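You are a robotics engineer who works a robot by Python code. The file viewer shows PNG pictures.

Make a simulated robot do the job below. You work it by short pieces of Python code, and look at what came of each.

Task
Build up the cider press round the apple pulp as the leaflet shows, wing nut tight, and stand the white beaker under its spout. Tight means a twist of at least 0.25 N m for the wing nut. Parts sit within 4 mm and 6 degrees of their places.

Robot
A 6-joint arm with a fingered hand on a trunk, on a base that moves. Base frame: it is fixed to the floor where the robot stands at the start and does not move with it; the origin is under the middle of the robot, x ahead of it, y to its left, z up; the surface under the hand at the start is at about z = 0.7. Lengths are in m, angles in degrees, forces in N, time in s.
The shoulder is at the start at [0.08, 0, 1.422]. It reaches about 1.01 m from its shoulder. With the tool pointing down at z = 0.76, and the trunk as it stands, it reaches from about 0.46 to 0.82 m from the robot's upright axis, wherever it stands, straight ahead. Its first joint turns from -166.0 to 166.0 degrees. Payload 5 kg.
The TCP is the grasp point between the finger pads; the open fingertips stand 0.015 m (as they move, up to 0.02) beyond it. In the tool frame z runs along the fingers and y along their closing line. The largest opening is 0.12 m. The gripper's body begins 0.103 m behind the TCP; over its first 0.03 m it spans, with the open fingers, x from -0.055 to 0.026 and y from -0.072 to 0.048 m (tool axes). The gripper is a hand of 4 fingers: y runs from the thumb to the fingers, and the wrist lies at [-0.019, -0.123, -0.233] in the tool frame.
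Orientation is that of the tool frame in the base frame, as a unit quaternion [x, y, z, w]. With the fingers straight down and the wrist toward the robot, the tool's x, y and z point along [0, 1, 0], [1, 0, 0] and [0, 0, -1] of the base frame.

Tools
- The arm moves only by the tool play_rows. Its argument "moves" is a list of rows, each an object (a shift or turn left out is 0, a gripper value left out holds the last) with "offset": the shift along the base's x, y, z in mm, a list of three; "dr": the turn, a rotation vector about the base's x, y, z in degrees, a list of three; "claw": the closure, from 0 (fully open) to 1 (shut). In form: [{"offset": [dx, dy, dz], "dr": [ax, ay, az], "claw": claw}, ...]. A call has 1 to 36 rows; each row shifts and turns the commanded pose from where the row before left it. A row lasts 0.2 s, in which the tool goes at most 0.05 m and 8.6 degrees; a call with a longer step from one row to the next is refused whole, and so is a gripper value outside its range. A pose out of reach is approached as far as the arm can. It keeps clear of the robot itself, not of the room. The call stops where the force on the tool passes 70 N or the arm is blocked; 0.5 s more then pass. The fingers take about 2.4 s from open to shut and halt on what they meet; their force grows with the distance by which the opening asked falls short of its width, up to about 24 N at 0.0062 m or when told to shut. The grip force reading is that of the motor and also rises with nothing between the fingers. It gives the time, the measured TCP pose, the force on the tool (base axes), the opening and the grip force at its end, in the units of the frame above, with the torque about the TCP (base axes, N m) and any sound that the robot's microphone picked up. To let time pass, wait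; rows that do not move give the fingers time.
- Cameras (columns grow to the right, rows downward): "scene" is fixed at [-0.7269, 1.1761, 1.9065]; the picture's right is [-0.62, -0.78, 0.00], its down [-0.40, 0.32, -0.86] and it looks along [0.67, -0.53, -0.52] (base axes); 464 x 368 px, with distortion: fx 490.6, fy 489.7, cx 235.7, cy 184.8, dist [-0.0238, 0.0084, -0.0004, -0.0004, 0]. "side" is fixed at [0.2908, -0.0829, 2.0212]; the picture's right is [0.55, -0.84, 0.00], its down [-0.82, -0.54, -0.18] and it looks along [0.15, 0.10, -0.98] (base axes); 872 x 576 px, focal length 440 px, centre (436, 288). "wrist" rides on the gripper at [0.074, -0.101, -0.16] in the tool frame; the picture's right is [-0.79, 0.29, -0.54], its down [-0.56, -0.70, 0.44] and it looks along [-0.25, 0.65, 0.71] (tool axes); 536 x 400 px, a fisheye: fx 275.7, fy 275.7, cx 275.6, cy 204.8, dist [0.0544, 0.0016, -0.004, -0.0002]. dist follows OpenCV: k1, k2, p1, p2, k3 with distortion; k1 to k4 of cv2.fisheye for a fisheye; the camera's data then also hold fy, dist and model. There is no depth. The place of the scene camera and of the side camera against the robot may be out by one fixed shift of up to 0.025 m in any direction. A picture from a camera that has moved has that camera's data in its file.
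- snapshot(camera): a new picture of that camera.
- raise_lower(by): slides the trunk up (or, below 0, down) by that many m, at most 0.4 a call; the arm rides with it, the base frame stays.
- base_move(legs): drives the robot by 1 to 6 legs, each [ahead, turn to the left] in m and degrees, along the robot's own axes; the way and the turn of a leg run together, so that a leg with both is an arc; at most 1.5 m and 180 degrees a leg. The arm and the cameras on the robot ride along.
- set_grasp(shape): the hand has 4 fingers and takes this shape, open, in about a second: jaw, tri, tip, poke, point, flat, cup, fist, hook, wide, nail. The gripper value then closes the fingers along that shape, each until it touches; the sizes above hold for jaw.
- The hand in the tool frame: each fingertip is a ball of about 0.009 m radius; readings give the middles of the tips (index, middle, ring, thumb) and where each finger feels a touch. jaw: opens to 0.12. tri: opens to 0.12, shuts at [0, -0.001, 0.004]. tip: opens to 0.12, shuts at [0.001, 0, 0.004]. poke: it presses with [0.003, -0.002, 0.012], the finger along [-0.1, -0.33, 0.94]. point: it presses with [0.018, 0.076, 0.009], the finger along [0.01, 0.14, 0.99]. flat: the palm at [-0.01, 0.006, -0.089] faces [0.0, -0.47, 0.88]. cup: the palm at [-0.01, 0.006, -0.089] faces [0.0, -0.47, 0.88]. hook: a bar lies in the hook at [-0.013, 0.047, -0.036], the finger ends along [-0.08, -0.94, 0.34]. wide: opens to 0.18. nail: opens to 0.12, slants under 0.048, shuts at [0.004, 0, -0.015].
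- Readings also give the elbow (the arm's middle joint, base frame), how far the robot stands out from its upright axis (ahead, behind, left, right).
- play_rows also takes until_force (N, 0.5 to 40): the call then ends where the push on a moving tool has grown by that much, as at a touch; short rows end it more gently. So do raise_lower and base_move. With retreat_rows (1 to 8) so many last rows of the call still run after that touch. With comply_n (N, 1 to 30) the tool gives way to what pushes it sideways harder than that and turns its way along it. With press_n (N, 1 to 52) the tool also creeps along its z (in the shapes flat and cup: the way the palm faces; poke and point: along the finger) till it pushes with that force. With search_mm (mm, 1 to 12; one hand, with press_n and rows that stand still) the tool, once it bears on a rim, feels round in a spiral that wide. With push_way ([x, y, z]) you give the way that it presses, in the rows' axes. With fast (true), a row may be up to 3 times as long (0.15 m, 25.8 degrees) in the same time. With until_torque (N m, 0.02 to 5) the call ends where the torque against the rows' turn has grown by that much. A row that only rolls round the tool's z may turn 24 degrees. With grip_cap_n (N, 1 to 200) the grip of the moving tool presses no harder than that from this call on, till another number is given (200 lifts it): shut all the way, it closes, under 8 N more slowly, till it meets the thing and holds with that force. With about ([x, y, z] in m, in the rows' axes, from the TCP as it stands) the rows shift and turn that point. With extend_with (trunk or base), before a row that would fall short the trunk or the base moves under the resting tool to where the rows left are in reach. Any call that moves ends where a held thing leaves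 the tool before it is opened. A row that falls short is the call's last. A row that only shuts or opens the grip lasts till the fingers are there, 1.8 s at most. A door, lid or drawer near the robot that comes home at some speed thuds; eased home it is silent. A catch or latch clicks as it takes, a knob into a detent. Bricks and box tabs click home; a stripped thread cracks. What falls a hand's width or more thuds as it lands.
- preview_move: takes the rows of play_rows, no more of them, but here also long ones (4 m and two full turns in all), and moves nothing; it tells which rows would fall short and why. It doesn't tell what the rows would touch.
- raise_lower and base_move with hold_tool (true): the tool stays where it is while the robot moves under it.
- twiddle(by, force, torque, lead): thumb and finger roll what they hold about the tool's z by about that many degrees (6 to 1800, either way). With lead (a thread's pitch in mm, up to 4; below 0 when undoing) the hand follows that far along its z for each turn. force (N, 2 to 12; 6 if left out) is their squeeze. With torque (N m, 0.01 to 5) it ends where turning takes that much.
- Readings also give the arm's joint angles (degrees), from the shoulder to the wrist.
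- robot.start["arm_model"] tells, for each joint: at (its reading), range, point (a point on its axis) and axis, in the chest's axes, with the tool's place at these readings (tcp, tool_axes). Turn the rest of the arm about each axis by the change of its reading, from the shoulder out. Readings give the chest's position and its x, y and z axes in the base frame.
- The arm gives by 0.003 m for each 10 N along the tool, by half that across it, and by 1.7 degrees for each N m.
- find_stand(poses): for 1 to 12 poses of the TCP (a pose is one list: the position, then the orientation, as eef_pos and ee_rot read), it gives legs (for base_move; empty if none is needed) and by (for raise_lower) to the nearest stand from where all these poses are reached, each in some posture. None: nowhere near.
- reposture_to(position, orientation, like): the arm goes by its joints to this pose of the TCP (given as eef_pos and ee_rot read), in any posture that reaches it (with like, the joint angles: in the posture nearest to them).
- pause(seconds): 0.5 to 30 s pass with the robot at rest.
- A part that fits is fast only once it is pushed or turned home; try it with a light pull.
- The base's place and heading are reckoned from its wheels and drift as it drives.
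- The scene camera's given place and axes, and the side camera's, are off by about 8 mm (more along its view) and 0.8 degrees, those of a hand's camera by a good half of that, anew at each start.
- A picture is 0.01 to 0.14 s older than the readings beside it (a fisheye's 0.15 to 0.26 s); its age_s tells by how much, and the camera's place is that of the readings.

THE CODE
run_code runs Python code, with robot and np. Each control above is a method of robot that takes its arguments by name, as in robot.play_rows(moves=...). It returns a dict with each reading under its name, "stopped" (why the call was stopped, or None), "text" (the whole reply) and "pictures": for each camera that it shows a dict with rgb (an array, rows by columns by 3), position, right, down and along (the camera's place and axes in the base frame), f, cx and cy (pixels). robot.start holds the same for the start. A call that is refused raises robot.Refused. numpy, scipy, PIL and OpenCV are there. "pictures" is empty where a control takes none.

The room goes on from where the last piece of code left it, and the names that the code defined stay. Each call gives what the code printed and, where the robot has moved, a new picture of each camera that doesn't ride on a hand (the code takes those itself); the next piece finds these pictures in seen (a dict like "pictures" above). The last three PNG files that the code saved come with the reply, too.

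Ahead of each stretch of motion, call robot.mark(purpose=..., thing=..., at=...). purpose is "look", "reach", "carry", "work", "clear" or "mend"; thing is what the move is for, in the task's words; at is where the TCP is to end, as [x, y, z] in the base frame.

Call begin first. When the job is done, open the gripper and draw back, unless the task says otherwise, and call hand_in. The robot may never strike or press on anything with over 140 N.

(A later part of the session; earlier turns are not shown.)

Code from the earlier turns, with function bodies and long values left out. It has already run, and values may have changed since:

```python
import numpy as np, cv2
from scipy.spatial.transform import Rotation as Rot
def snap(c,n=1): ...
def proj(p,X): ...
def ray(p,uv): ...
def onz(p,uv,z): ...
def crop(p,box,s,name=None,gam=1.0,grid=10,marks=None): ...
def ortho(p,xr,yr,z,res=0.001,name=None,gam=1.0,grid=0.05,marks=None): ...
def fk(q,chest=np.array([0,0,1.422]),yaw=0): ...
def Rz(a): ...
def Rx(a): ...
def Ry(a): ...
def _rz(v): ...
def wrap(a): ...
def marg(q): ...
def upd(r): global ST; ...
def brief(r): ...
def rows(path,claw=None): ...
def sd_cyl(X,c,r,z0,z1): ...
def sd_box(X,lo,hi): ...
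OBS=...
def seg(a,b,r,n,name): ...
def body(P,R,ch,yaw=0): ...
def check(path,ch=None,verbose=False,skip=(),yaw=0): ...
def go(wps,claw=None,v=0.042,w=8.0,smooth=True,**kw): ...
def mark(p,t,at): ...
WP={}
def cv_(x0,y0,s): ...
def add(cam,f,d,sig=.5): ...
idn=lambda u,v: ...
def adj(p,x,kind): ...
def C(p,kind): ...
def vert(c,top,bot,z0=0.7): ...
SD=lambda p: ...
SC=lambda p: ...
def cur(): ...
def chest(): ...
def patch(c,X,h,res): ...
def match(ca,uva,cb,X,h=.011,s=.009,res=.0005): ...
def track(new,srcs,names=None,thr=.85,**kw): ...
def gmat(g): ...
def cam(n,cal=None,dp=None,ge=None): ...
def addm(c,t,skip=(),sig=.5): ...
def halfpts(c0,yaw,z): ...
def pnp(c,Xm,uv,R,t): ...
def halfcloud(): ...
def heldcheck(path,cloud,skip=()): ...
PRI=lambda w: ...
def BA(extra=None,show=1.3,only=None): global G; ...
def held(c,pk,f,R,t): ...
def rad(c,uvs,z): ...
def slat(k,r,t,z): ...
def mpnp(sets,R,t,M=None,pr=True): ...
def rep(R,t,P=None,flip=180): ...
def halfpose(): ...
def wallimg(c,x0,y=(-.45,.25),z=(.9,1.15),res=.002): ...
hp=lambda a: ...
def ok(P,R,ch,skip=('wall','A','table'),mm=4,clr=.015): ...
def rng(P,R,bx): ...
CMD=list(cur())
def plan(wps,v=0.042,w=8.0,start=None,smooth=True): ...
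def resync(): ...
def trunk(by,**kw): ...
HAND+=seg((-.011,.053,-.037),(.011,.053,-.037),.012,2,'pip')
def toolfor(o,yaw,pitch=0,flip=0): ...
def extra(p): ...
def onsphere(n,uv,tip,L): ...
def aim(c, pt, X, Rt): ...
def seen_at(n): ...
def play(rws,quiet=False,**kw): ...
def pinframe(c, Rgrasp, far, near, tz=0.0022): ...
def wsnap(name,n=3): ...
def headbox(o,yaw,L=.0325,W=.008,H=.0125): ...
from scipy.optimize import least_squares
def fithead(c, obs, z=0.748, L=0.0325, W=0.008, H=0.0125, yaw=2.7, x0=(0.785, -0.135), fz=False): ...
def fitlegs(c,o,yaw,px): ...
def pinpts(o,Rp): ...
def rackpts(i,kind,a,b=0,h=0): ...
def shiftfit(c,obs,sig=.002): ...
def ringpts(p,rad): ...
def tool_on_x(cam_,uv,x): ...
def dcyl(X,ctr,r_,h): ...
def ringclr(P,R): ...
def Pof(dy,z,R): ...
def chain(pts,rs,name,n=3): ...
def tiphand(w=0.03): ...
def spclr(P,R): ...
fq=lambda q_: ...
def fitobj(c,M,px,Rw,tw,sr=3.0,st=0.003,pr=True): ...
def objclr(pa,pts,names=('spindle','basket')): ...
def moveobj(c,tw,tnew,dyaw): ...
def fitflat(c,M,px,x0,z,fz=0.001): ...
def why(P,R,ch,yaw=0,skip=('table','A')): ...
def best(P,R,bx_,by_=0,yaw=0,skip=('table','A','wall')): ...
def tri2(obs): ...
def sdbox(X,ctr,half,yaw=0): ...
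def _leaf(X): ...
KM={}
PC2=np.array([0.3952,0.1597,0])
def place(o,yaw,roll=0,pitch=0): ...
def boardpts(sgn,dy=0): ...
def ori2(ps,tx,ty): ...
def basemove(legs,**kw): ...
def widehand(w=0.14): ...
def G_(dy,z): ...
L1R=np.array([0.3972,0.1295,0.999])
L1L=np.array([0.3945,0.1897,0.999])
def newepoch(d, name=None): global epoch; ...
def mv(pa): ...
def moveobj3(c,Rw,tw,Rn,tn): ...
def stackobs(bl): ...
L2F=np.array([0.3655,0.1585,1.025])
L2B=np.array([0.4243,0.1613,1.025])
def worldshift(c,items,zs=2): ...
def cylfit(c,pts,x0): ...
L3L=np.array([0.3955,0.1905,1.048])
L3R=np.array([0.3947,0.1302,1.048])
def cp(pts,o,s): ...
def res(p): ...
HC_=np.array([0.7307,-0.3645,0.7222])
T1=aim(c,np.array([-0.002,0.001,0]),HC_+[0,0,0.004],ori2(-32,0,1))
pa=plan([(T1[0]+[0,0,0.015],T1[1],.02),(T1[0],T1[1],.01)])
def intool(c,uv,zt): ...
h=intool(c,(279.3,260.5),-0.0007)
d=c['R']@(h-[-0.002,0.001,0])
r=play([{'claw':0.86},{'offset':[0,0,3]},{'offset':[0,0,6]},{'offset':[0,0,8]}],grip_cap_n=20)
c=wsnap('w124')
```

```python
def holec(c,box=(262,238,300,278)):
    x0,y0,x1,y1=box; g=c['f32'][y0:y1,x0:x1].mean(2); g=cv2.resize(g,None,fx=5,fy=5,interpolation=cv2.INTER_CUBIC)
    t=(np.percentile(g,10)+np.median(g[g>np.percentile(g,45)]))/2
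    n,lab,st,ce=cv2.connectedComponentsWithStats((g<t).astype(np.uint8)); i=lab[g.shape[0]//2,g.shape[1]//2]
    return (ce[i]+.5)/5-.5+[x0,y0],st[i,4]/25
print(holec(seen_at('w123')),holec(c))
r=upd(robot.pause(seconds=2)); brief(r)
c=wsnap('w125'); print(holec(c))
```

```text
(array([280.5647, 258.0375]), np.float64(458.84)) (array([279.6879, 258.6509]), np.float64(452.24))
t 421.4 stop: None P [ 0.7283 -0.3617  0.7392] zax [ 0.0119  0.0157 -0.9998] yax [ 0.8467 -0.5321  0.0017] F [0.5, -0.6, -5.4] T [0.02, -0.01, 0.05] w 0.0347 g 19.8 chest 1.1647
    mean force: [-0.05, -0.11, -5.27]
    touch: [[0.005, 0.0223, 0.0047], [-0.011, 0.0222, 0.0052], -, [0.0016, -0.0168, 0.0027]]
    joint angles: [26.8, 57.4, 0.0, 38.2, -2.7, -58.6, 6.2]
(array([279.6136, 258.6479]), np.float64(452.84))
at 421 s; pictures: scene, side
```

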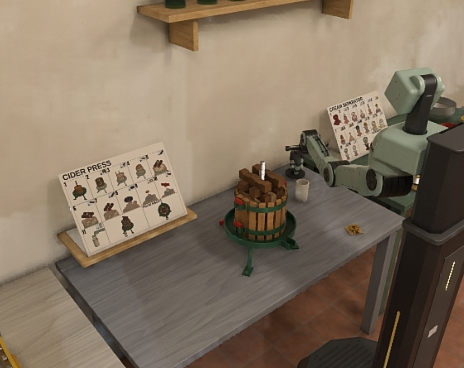

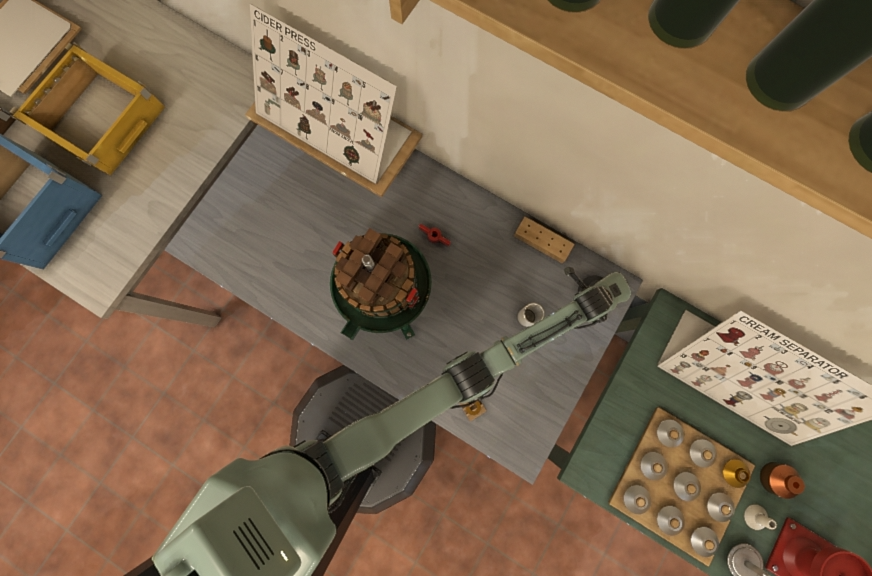

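```python
HAND[:]=widehand(0.036)
BL=[(L1R-[0,0,.003],1.2),(L1L-[0,0,.003],1.8),(L2F-[0,0,.003],92.2),(L2B-[0,0,.003],92.2),(L3L,2.0),(L3R,2.2)]; OBS['stack']=stackobs(BL)
hp=intool(c,holec(c)[0],0.0); print(hp)
dz=0.375; ch2=chest()+[0,0,dz]; S0=(CMD[0]+[0,0,dz],CMD[1].copy())
check([S0],ch2)
SP=np.array([PC2[0],PC2[1],1.096])
for ps in (0,10,20,30):
    Rt=ori2(ps,0,1); print(ps,[why(SP+d_,Rt,ch2)[:2] for d_ in ([0,0,0.03],[0,0,-0.026],[0.02,-0.07,0.035])],np.round(fk(body(SP+[0,0,.03],Rt,ch2)[0],np.zeros(3))[2][3],3))
Rt=ori2(8,0,1)
pa=plan([((0.56,-0.08,1.125),ori2(-10,0,1),.035),(SP+[0.025,-0.065,0.033],Rt,.035)],start=S0); check(pa,ch2)
```

```text
[-0.0023  0.0027  0.    ]
rows 0 joint margin (np.float64(35.6), 0, array([ 27.,  58.,   0.,  38.,  -3., -58.,   6.])) elbow (np.float64(0.404), np.float64(-0.166), 0) {}
0 [(13, 134), (18, 129), (12, 135)] [ 0.134  0.025 -0.404]
10 [(12, 135), (18, 129), (12, 135)] [ 0.133  0.02  -0.405]
20 [(13, 134), (18, 129), (13, 134)] [ 0.137  0.017 -0.404]
30 [(14, 133), (19, 128), (11, 132)] [ 0.144  0.015 -0.403]
rows 18 joint margin (np.float64(13.1), 18, array([  -9.,    4.,    0.,  134.,    0., -101.,    2.])) elbow (np.float64(0.145), np.float64(0.01), 18) {}
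at 421 s; pictures: none, as the robot has not moved
```

```python
r=trunk(dz); c=wsnap('w126'); print(holec(c))
if not r['stopped'] and r['grip_width']>0.032:
    pa=plan([((0.56,-0.08,1.125),ori2(-10,0,1),.035),(SP+[0.025,-0.065,0.033],Rt,.035)])
    r=play(rows(pa))
c=wsnap('w127'); print(c['P'],c['Pr'],CMD[0],holec(c))
mk=np.array([Rz(yw)@v+o_ for o_,yw in ((L3L,2.0),(L3R,2.2)) for k,v in KM.items() if 'b' not in k]+[SP])
_=crop(c,(60,150,320,400),5,'a.png',gam=.6,marks=mk)
```

```text
t 426.2 stop: None P [ 0.728  -0.3624  1.112 ] zax [ 0.0102  0.0147 -0.9998] yax [ 0.8467 -0.532   0.0008] F [-0.4, 0.1, -5.3] T [0.01, 0.01, 0.0] w 0.0332 g 20.0 chest 1.5407
    touch: [[0.0052, 0.0221, 0.0053], [-0.0111, 0.0216, 0.0052], -, [0.0009, -0.017, 0.0031]]
    joint angles: [26.8, 57.4, 0.0, 37.9, -2.7, -58.3, 6.2]
    off cmd mm [-1.6  1.2 -2. ]
(array([280.3   , 257.8945]), np.float64(372.6))
t 430.1 stop: None P [0.4202 0.0946 1.1329] zax [-0.0017  0.0041 -1.    ] yax [ 0.9905  0.1377 -0.0011] F [-0.4, 0.4, -6.1] T [0.01, 0.01, 0.0] w 0.0325 g 19.4 chest 1.5397
    touch: [[0.0038, 0.0222, 0.0046], [-0.0114, 0.0224, 0.0054], -, [-0.0002, -0.0171, 0.0032]]
    joint angles: [-9.6, 4.2, 0.0, 134.2, -0.5, -101.5, 1.2]
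    joints allow a turn about the tool's z of: [50.0, -60.0]
    off cmd mm [-0.  -0.1  3.9] deg [-0.8 -0.  -0.1]
[0.4191 0.0943 1.1331] [0.4202 0.0946 1.1329] [0.4202 0.0947 1.129 ] (array([280.8865, 259.6077]), np.float64(403.8))
at 430 s; pictures: scene, side, a.png
```

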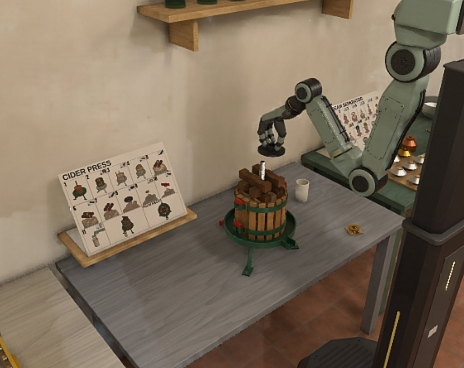

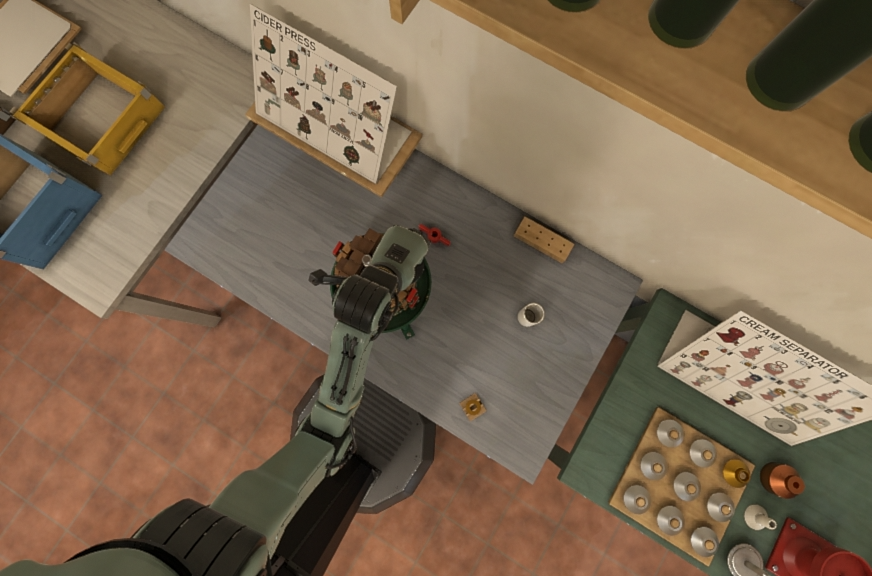

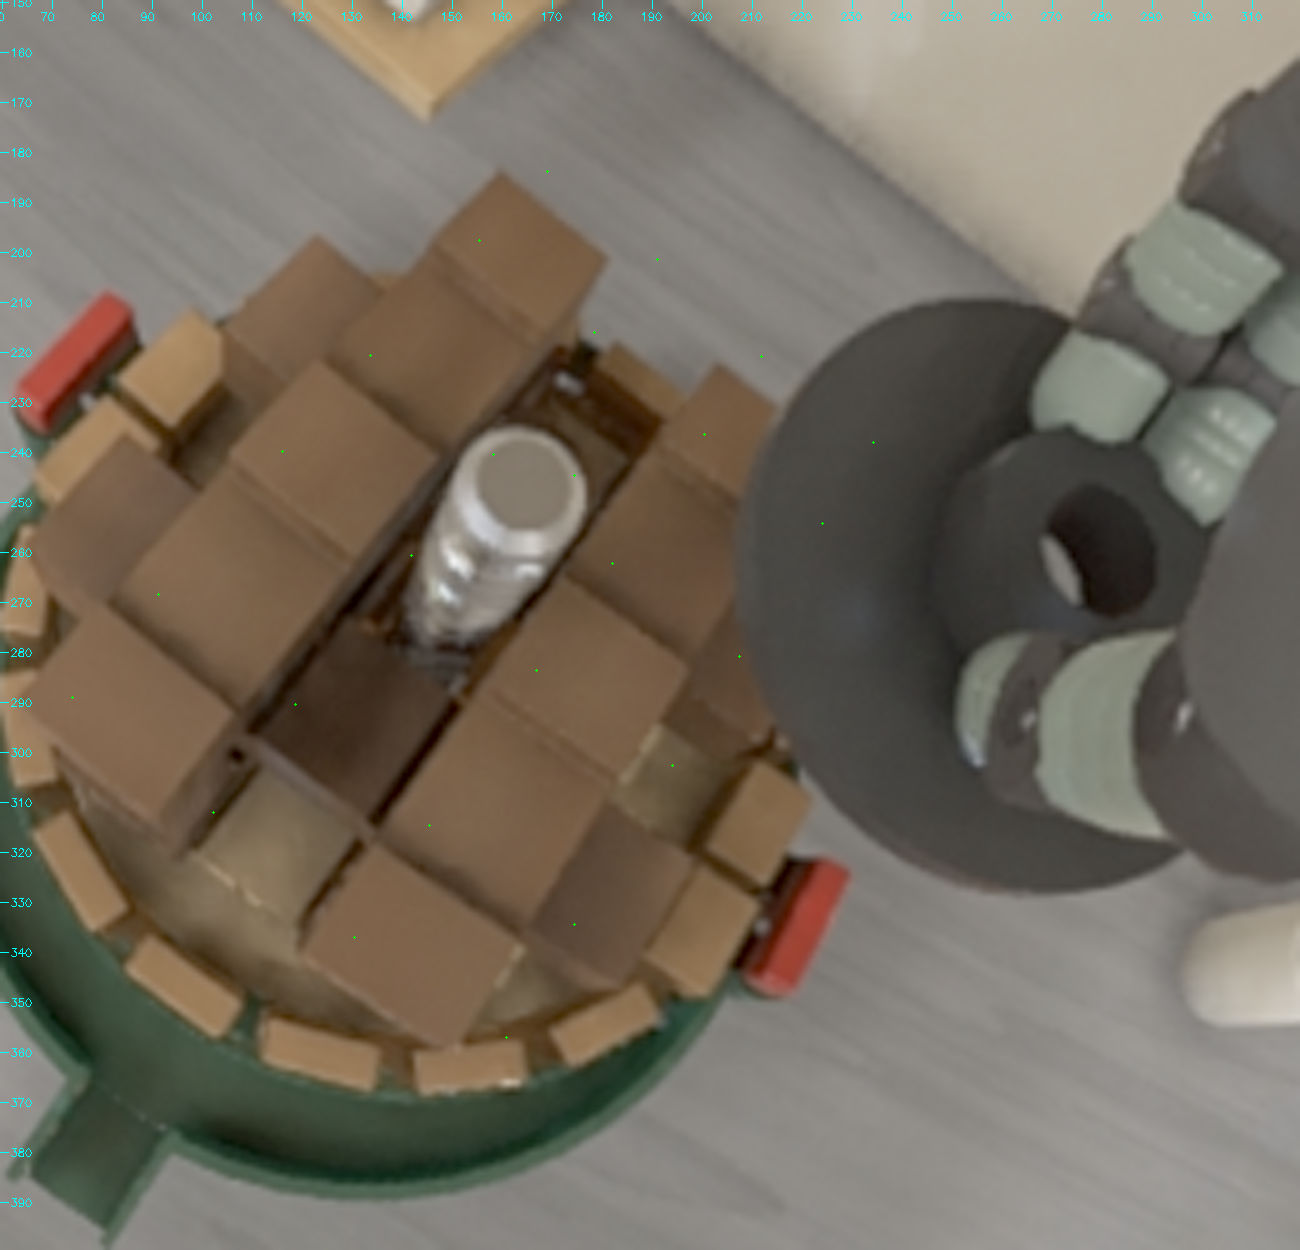

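```python
c0=c
r=upd(robot.pause(seconds=0.5)); brief(r)
c=wsnap('w128'); print(c['P'],c['Pr'],CMD[0])
print(cv2.phaseCorrelate(c0['f32'][170:370,60:200].mean(2),c['f32'][170:370,60:200].mean(2)))
_=crop(c,(60,150,320,400),5,'a.png',gam=.6,marks=mk)
```

```text
t 430.6 stop: None P [0.4205 0.0943 1.1328] zax [-0.0047  0.0068 -1.    ] yax [ 0.9905  0.1377 -0.0037] F [0.4, 0.3, -4.9] T [0.05, 0.04, 0.01] w 0.0325 g 20.2 chest 1.5397
    mean force: [0.02, 0.44, -5.15]
    touch: [[0.0048, 0.0213, 0.0048], [-0.0114, 0.0223, 0.0055], -, [0.0, -0.017, 0.0027]]
    joint angles: [-9.4, 4.3, 0.0, 134.1, -0.3, -101.6, 1.2]
[0.4205 0.0952 1.1317] [0.4205 0.0943 1.1328] [0.4202 0.0947 1.129 ]
((7.2185304978639095, -0.6355895948983346), 0.7440268596227193)
at 431 s; pictures: scene, side, a.png
```

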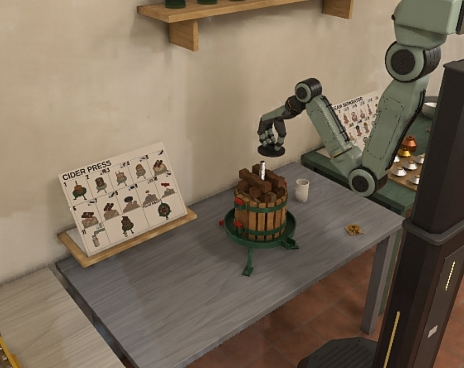

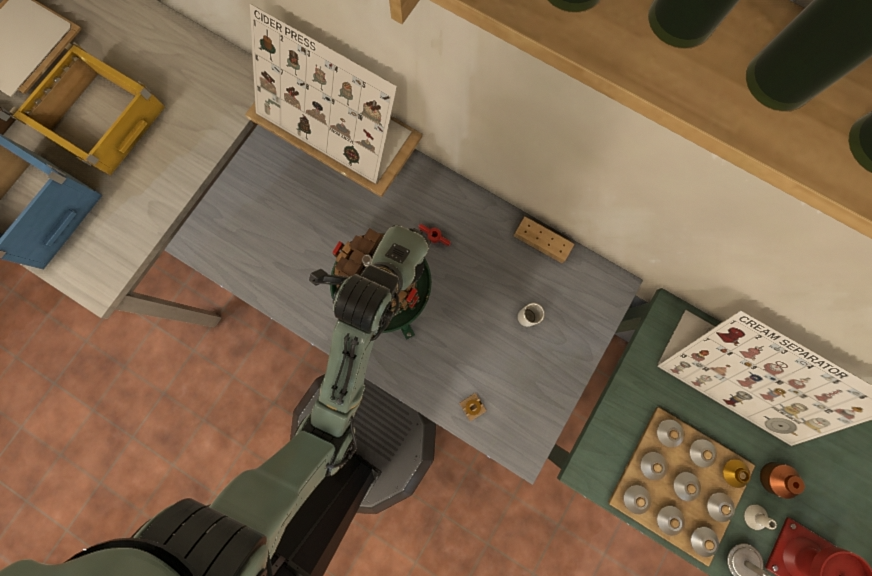

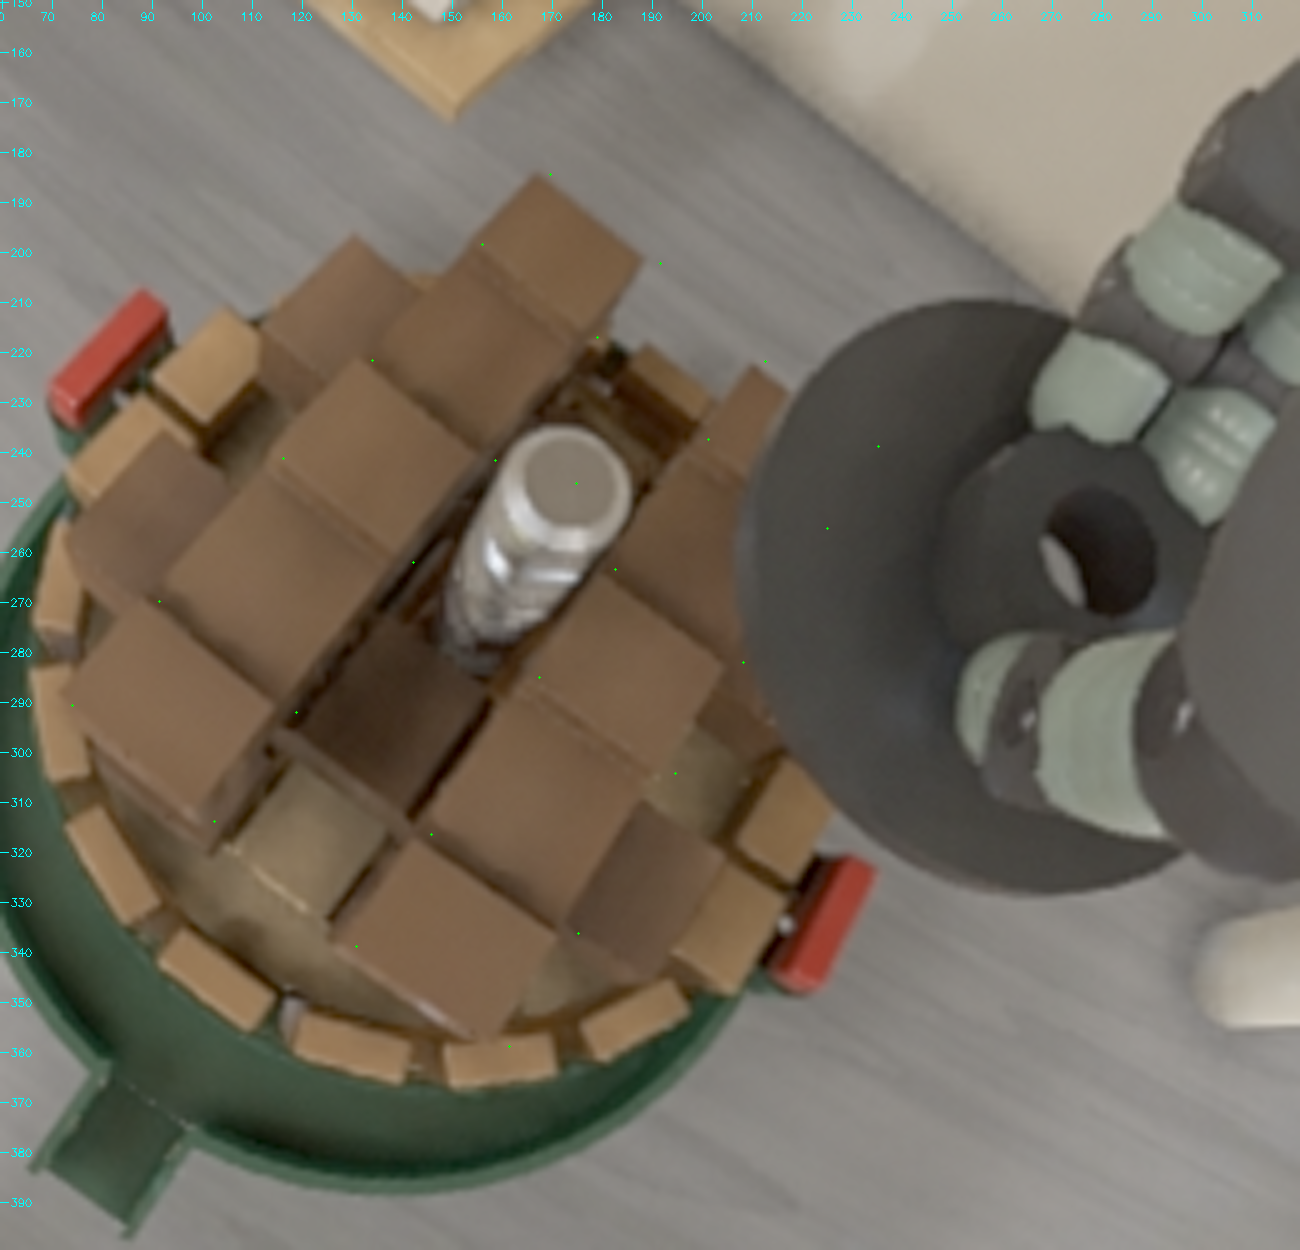

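```python
pL={'FL':(167.1,183.9),'FR':(188.5,201.1),'fL':(153.9,198.1),'mL':(131.5,220.9),'mR':(154.9,240.5),'nL':(113.5,240.5),'oL':(89.5,269.1),'oR':(114.9,291.1),'NL':(72.1,288.5),'NR':(98.9,312.5)}
pR={'FL':(210.3,222.1),'mL':(181.1,264.1),'mR':(204.9,283.1),'oL':(142.5,317.1),'oR':(171.5,337.5),'NL':(126.9,337.5),'NR':(157.5,357.5)}
sh,_=worldshift(c,[(L3L,2.0,pL),(L3R,2.2,pR)],zs=3)
for z in (1.094,1.096,1.098): print(z,onz(c,(173.3,245.1),z+sh[2])[0]-sh)
o_=(60,150)
A={'hole':cp([(1041,535),(1090,484),(1157,555),(1115,617),(1060,495),(1140,510),(1062,592)],o_,5),'holeb':cp([(1060,545),(1080,580),(1085,605)],o_,5),
'rim':cp([(860,335),(980,298),(1060,312)],o_,5),'rimb':cp([(735,600),(770,735),(880,850),(1040,895)],o_,5)}
def circfit(c,A,spec,X0,st=0.002,sr=3):
    def res(p):
        Rr=Rot.from_rotvec(np.radians([p[3],p[4],0])).as_matrix(); o=X0+p[:3]/1000; out=[]
        for k,(dz_,rad) in spec.items():
            if k not in A: continue
            D=ray(c,A[k])@Rr; O=Rr.T@(c['position']-o); X=O+D*((dz_-O[2])/D[:,2])[:,None]
            out+=list((np.hypot(X[:,0],X[:,1])-rad)/0.0004)
        return np.r_[out,p[:2]/20,p[2]/1000/st,p[3:]/sr]
    s=least_squares(res,np.zeros(5)); print('circ',X0+s.x[:3]/1000,'tilt',np.round(s.x[3:],1),np.round(s.fun[:-5]*.4,1)); return X0+s.x[:3]/1000,Rot.from_rotvec(np.radians([s.x[3],s.x[4],0])).as_matrix()
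PSPEC={'hole':(0,0.0101),'holeb':(-0.022,0.0101),'rim':(-0.016,0.05),'rimb':(-0.022,0.05),'hub':(0,0.0212)}
oP,RP=circfit(c,A,PSPEC,c['P']+c['R']@np.array([-0.0023,0.0025,0.0005]))
print(c['R'].T@(oP-c['P']))
```

```text
shift [-1.2   2.29 -0.96 -0.42] [ 0.4  0.4  1.   1.1 -0.1  0.   0.   0.3  1.1  0.7  0.1 -0.  -1.1 -0.2  0.7  0.1 -1.1  0.9  0.2  0.2  0.1 -0.3 -1.4 -0.8  0.4 -1.  -0.1 -1.3 -0.1 -1.6  0.1
  0.6 -0.1  0.9]
1.094 [0.3976 0.159  1.094 ]
1.096 [0.3968 0.1589 1.096 ]
1.098 [0.3959 0.1588 1.098 ]
circ [0.4231 0.0931 1.1314] tilt [-1.7 -1.1] [-0.1  0.4  0.2  0.4  0.   0.6 -0.   0.2 -0.4  0.  -0.6  0.  -0.2 -0.1  1.1  0.3 -1. ]
[-0.0024  0.0022  0.0002]
at 431 s; pictures: none, as the robot has not moved
```

```python
Sp=np.array([0.3954,0.1613,1.095])
Rn=Rot.from_rotvec(Rot.from_matrix(RP).as_rotvec()*0.3).as_matrix()
T1=moveobj3(c,RP,oP,Rn,Sp+[0,0,0.022+0.005])
pa=plan([(T1[0]+[0.001,-0.003,0.005],T1[1],.03),(T1[0],T1[1],.004)])
r=play(rows(pa)+[{}])
c=wsnap('w129'); print(c['P'],c['Pr'],CMD[0])
_=crop(c,(110,150,370,400),5,'a.png',gam=.6,marks=mk)
_=crop(SC(snap('scene',6)),(225,120,305,210),10,'b.png',gam=.7)
```

```text
t 432.1 stop: None P [0.3908 0.1648 1.12  ] zax [-0.0204  0.0283 -0.9994] yax [ 0.9895  0.1435 -0.0161] F [-0.7, -2.1, -3.6] T [-0.06, 0.02, -0.02] w 0.033 g 19.9 chest 1.5398
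    touch: [[0.0052, 0.0223, 0.0048], [-0.0114, 0.0218, 0.0054], -, [0.0007, -0.0171, 0.0026]]
    joint angles: [-21.9, 2.5, 0.0, 134.2, -6.6, -101.0, 10.8]
    joints allow a turn about the tool's z of: [40.0, -70.0]
    off cmd mm [-1.7  2.   0.3] deg [-0.6  0.3  0.3]
[0.3915 0.1661 1.1202] [0.3908 0.1648 1.12  ] [0.3925 0.1628 1.1197]
at 432 s; pictures: scene, side, a.png, b.png
```

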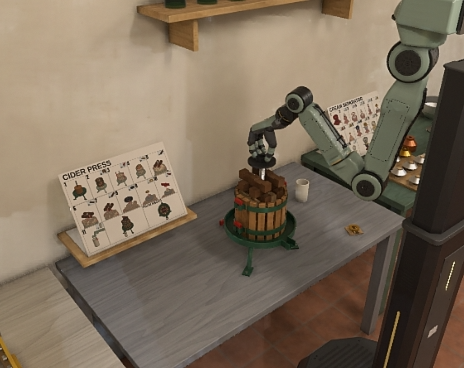

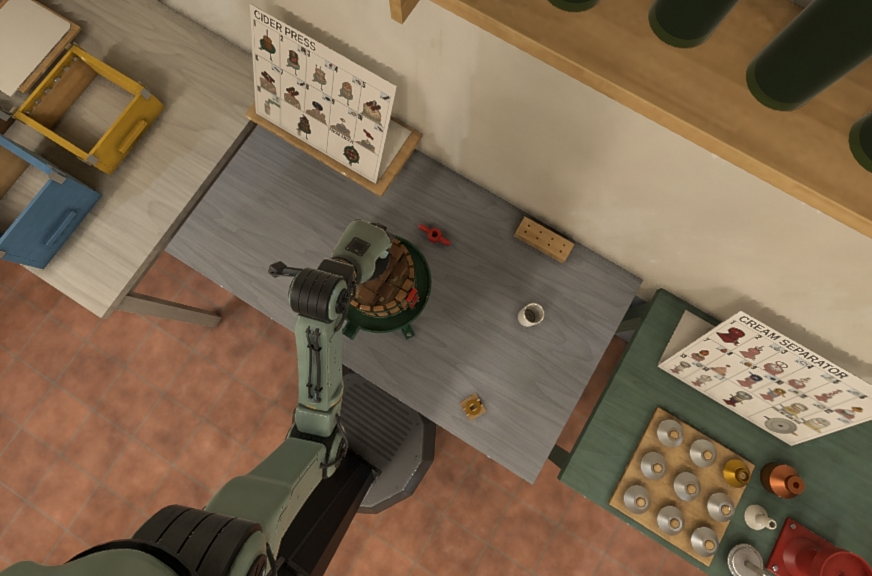

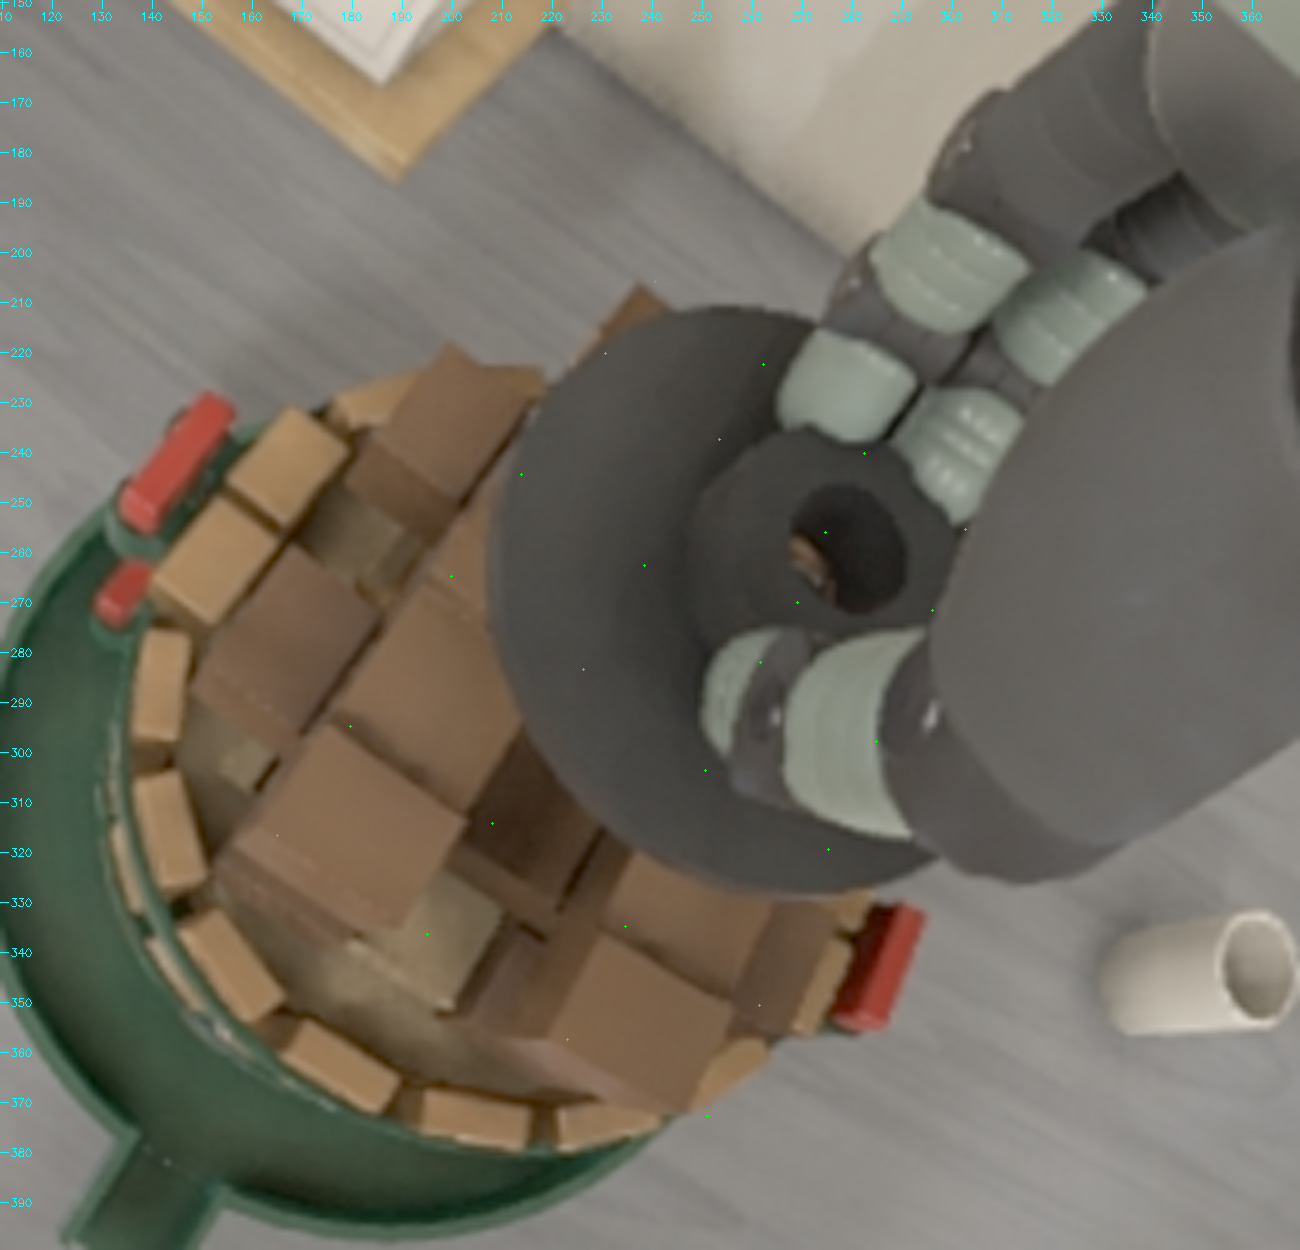

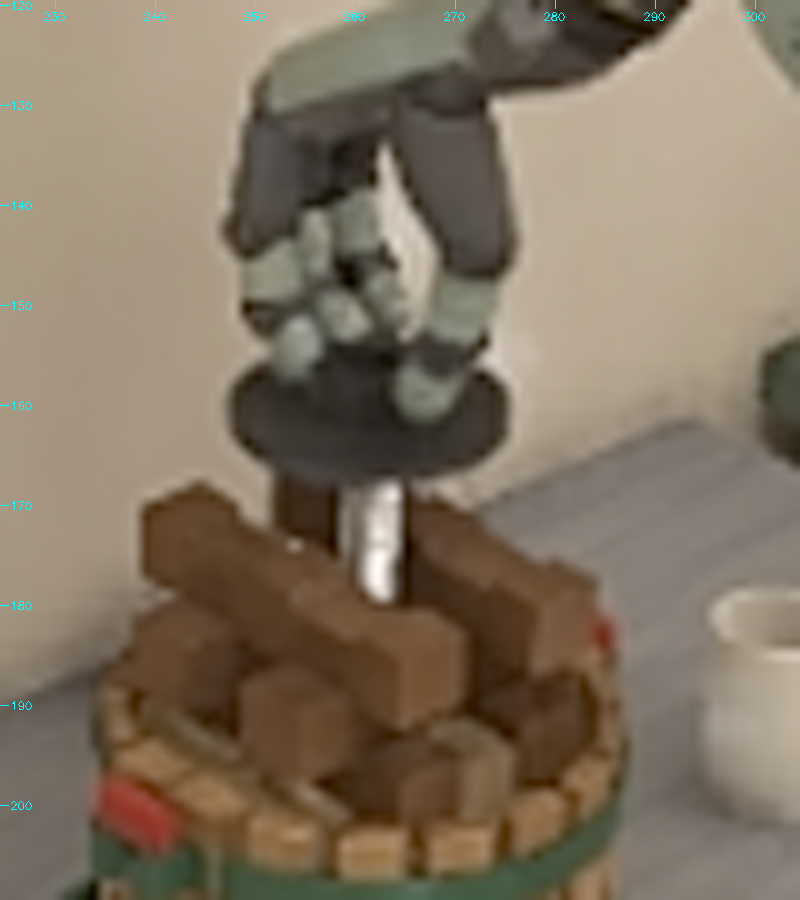

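```python
r=upd(robot.pause(seconds=0.5)); brief(r)
c0=c; c=wsnap('w130'); print(cv2.phaseCorrelate(c0['f32'][280:390,120:240].mean(2),c['f32'][280:390,120:240].mean(2)))
c=c0
pL={'FL':(237.7,206.1),'oL':(175.5,293.9),'oR':(202.9,313.9),'NL':(157.1,318.1)}
pR={'oL':(229.5,336.1),'oR':(256.5,351.5),'NL':(218.5,356.9),'NR':(247.5,371.5)}
sh,_=worldshift(c,[(L3L,2.0,pL),(L3R,2.2,pR),(L2B-[0,0,.003],92.2,{'FR':(199.9,218.1)}),(L2F-[0,0,.003],92.2,{'FR':(168.1,258.1)})],zs=3)
o_=(110,150)
A={'hole':cp([(790,535),(838,483),(907,555),(865,615),(808,495),(890,510)],o_,5),'rim':cp([(620,335),(740,305),(815,320)],o_,5),'rimb':cp([(487,600),(520,725),(630,845),(790,893)],o_,5)}
oP,RP=circfit(c,A,PSPEC,c['P']+c['R']@np.array([-0.0024,0.0022,0.0002]),st=0.001)
SP2=np.array([0.3966,0.1590,1.096])
print('bottom of hole',oP+RP@[0,0,-0.022],'spindle',SP2+sh)
```

```text
t 432.6 stop: None P [0.3909 0.1648 1.1199] zax [-0.0232  0.0281 -0.9993] yax [ 0.9895  0.1436 -0.019 ] F [-1.1, -1.6, -4.1] T [-0.09, 0.02, -0.02] w 0.033 g 19.5 chest 1.5397
    mean force: [-0.63, -1.9, -3.85]
    touch: [[0.0051, 0.0222, 0.0054], [-0.0111, 0.0212, 0.0051], -, [0.0, -0.0173, 0.0029]]
    joint angles: [-21.9, 2.5, 0.0, 134.2, -6.6, -101.0, 10.7]
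((0.05199004993902889, -0.19697925743142264), 0.957391399164757)
shift [-2.48  3.33  0.15 -0.41] [ 0.  -0.8 -0.7  0.2  0.4 -0.   2.8 -2.2  0.5 -1.   0.4 -0.3 -0.6  0.7 -1.2  2.1 -1.2  0.3 -0.7  1.2]
circ [0.3948 0.164  1.1191] tilt [-3.1  0.3] [-0.2  0.3  0.   0.6 -0.1  0.4 -0.4  0.1 -0.4  0.   0.8  0.2 -1.2]
bottom of hole [0.3947 0.1628 1.0972] spindle [0.3941 0.1623 1.0961]
at 433 s; pictures: scene, side
```

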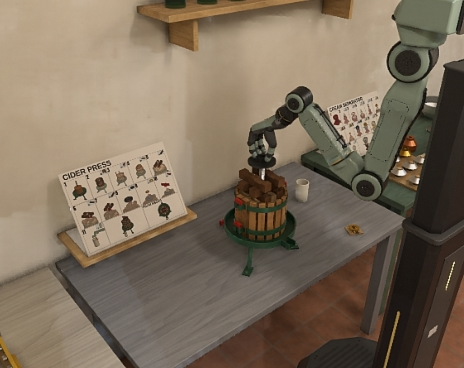

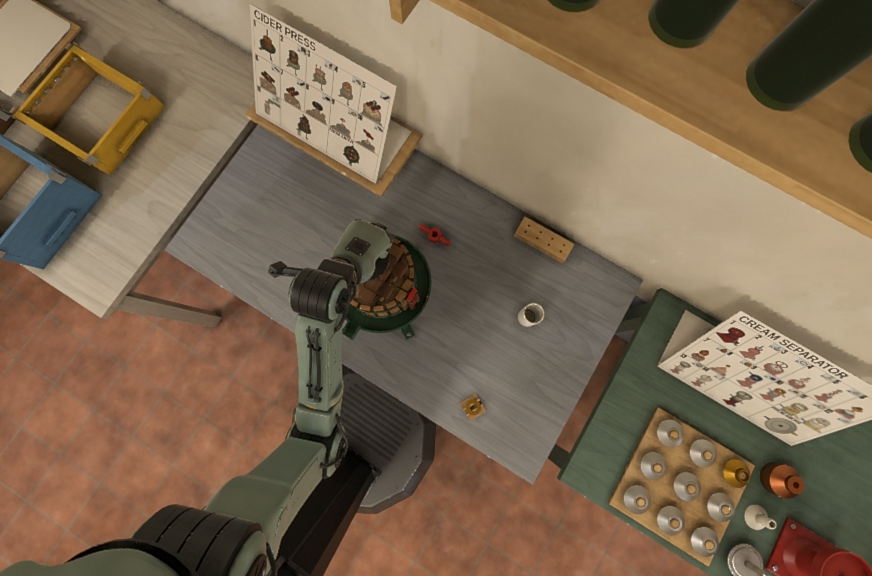

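```python
hb=oP+RP@[0,0,-0.022]
T1=moveobj3(c,np.eye(3),hb,Rx(1.6),hb+[-0.0005,-0.0018,0])
rw=rows([tuple(CMD),T1])+[{'offset':[0,0,-2]} for _ in range(8)]+[{},{}]
r=play(rw,until_force=4)
```

```text
t 435.0 stop: None P [0.3914 0.1625 1.1046] zax [-0.0169  0.0597 -0.9981] yax [ 0.9896  0.1436 -0.0082] F [-2.0, -1.7, -4.5] T [-0.03, 0.05, 0.0] w 0.0326 g 19.8 chest 1.5397
    mean force: [-1.24, -0.9, -4.91]
    touch: [[0.0048, 0.0216, 0.0047], [-0.0112, 0.0214, 0.0047], -, [-0.0001, -0.0166, 0.0031]]
    joint angles: [-20.1, -0.1, 0.0, 133.3, -4.1, -96.7, 11.0]
    joints allow a turn about the tool's z of: [40.0, -70.0]
    off cmd mm [-0.6  2.1  0.9] deg [-0.4  0.1  0.2]
at 435 s; pictures: scene, side
```

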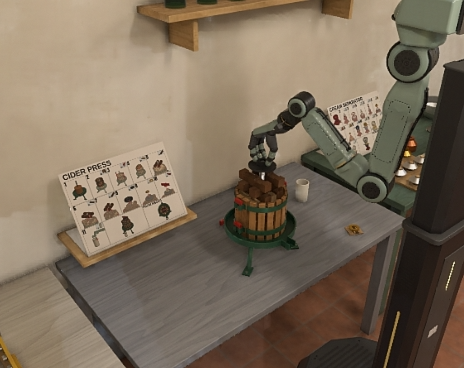

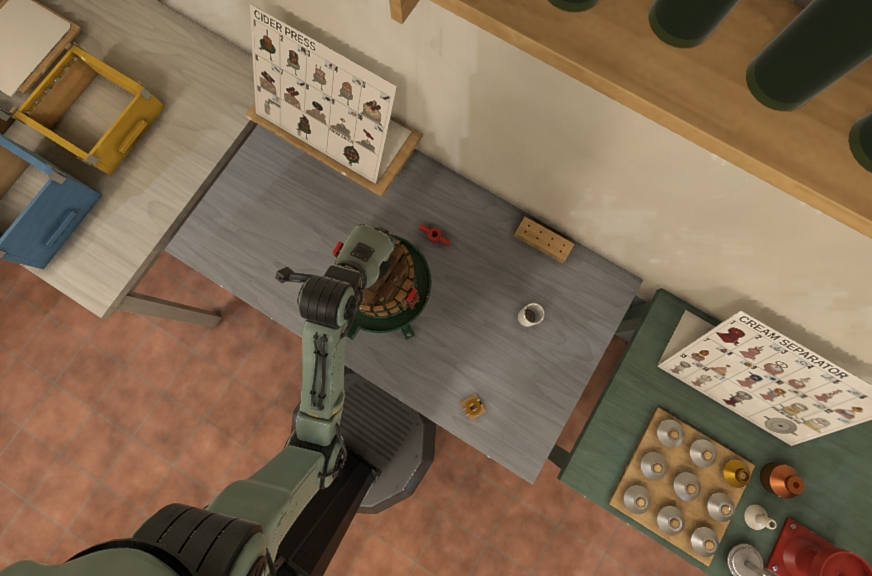

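```python
rw=[{'offset':[-1.0,-0.7,-3]}]+[{'offset':[0,0,-4]} for _ in range(6)]+[{'offset':[0,0,-1.5]} for _ in range(9)]
r=play(rw,until_force=5)
c=wsnap('w131'); print(c['P'],c['Pr'],CMD[0])
_=crop(c,(150,130,390,380),5,'a.png',gam=.6)
_=crop(SC(snap('scene',6)),(225,120,305,210),10,'b.png',gam=.7)
```

```text
t 438.1 stop: stopped in row 13: the force on the tool changed by as much as was asked; the commanded pose now lies on the row's line, as far along as the tool got P [0.3892 0.1623 1.074 ] zax [-0.0156  0.0612 -0.998 ] yax [ 0.9896  0.1435 -0.0067] F [0.5, 0.3, -3.4] T [-0.03, -0.04, 0.01] w 0.0327 g 19.5 chest 1.5397
    touch: [[0.005, 0.0219, 0.006], [-0.0109, 0.0214, 0.0053], -, [0.0004, -0.0182, 0.0036]]
    joint angles: [-20.2, -3.1, 0.0, 130.3, -4.2, -90.7, 11.5]
    joints allow a turn about the tool's z of: [50.0, -80.0]
    stopped in row 13: the force on the tool changed by as much as was asked; the commanded pose now lies on the row's line, as far along as the tool got
    off cmd mm [0. 0. 0.] deg [0. 0. 0.]
[0.3895 0.1623 1.0746] [0.3892 0.1623 1.074 ] [0.3892 0.1623 1.074 ]
at 438 s; pictures: scene, side, a.png, b.png
```

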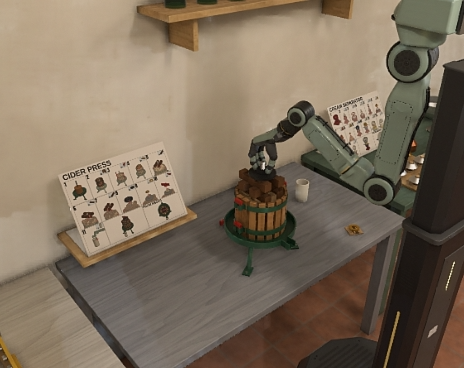

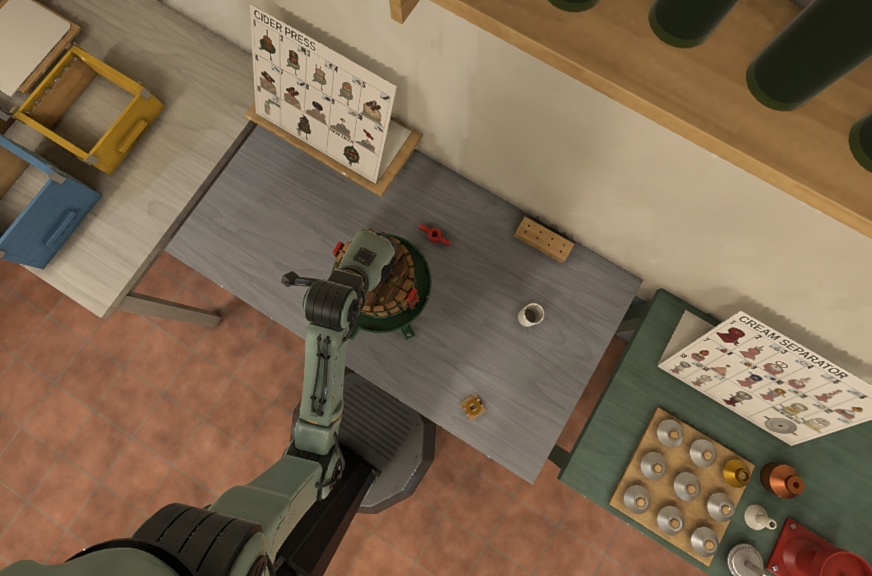

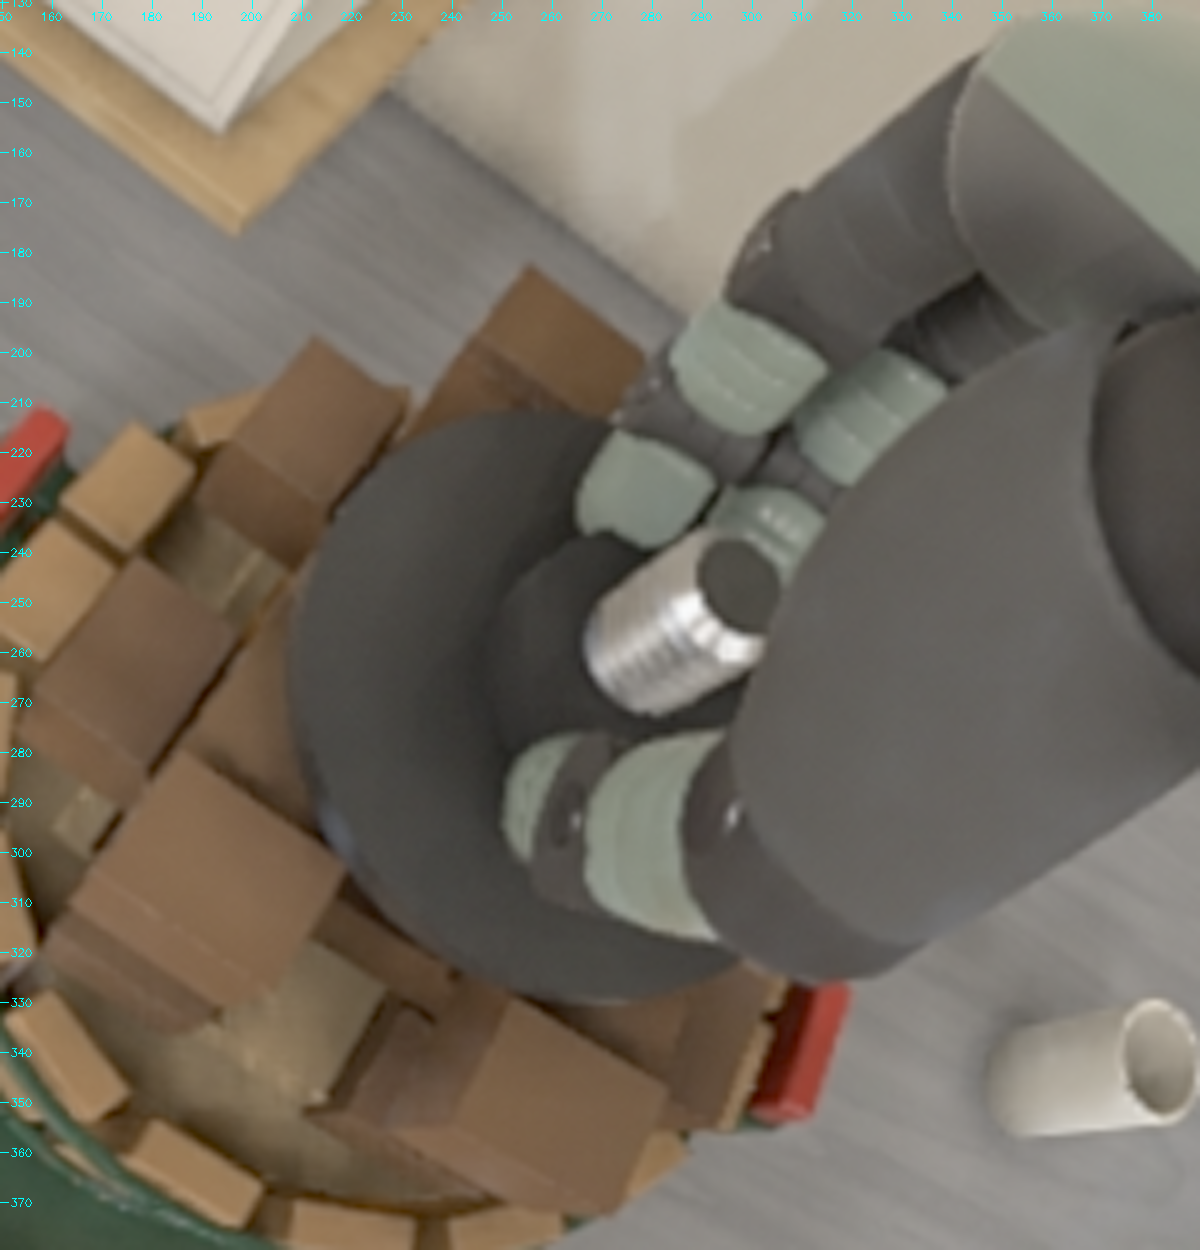

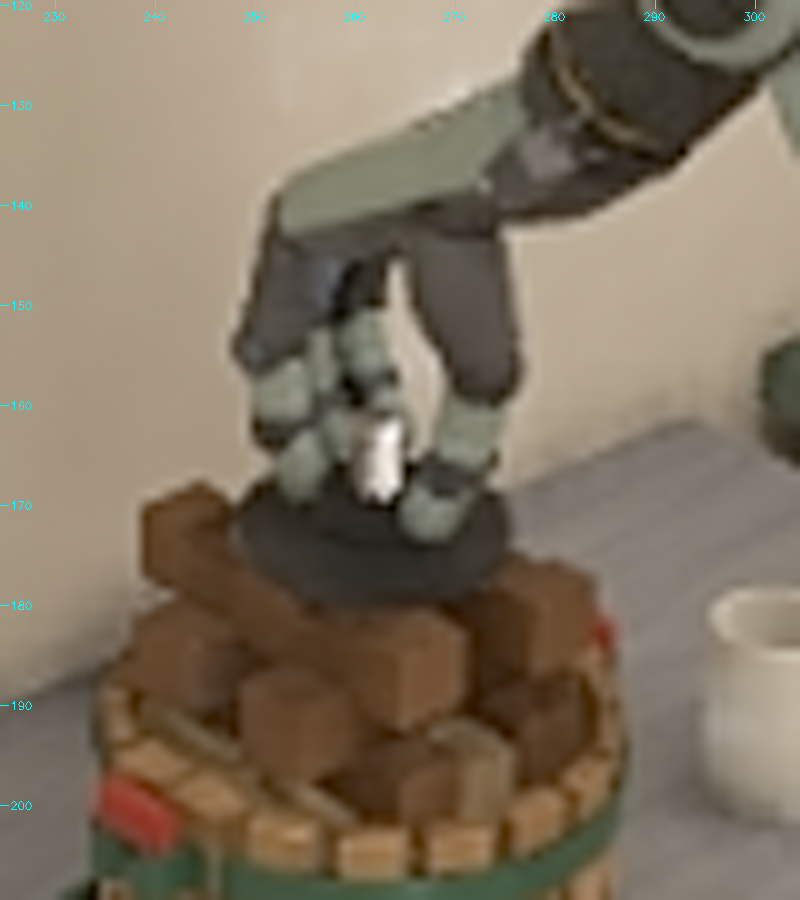

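```python
S_c=SD(snap('side',10)); _=ortho(S_c,(0.195,0.315),(-0.30,-0.18),0.719,0.00015,'a.png',.7,0.02)
C_c=SC(snap('scene',10)); _=crop(C_c,(335,215,375,245),24,'b.png',gam=.7)
W0=np.array([0.253,-0.239,0.719]); L_=[]
for n in WP:
    try:
        cc=seen_at(n); u=proj(cc,W0)[0]; dd=W0-cc['position']
        if 20<u[0]<516 and 20<u[1]<380 and dd@cc['along']>0: L_.append((round(np.linalg.norm(dd),3),n,np.round(u),round(np.degrees(np.arcsin(-dd[2]/np.linalg.norm(dd))))))
    except Exception as e: pass
print(sorted(L_,key=lambda t:t[0])[:14])
```

```text
[(np.float64(0.134), 'w93', array([ 50., 174.]), 70), (np.float64(0.177), 'w94', array([ 47., 190.]), 73), (np.float64(0.202), 'w92', array([ 40., 203.]), 76), (np.float64(0.41), 'w5', array([241., 165.]), 45), (np.float64(0.455), 'w4', array([238., 167.]), 46), (np.float64(0.467), 'w6', array([245., 179.]), 47), (np.float64(0.538), 'w8', array([232., 286.]), 63), (np.float64(0.554), 'w3', array([299., 240.]), 46), (np.float64(0.578), 'w114', array([499., 357.]), 23), (np.float64(0.589), 'w2', array([318., 239.]), 43)]
at 438 s; pictures: a.png, b.png
```

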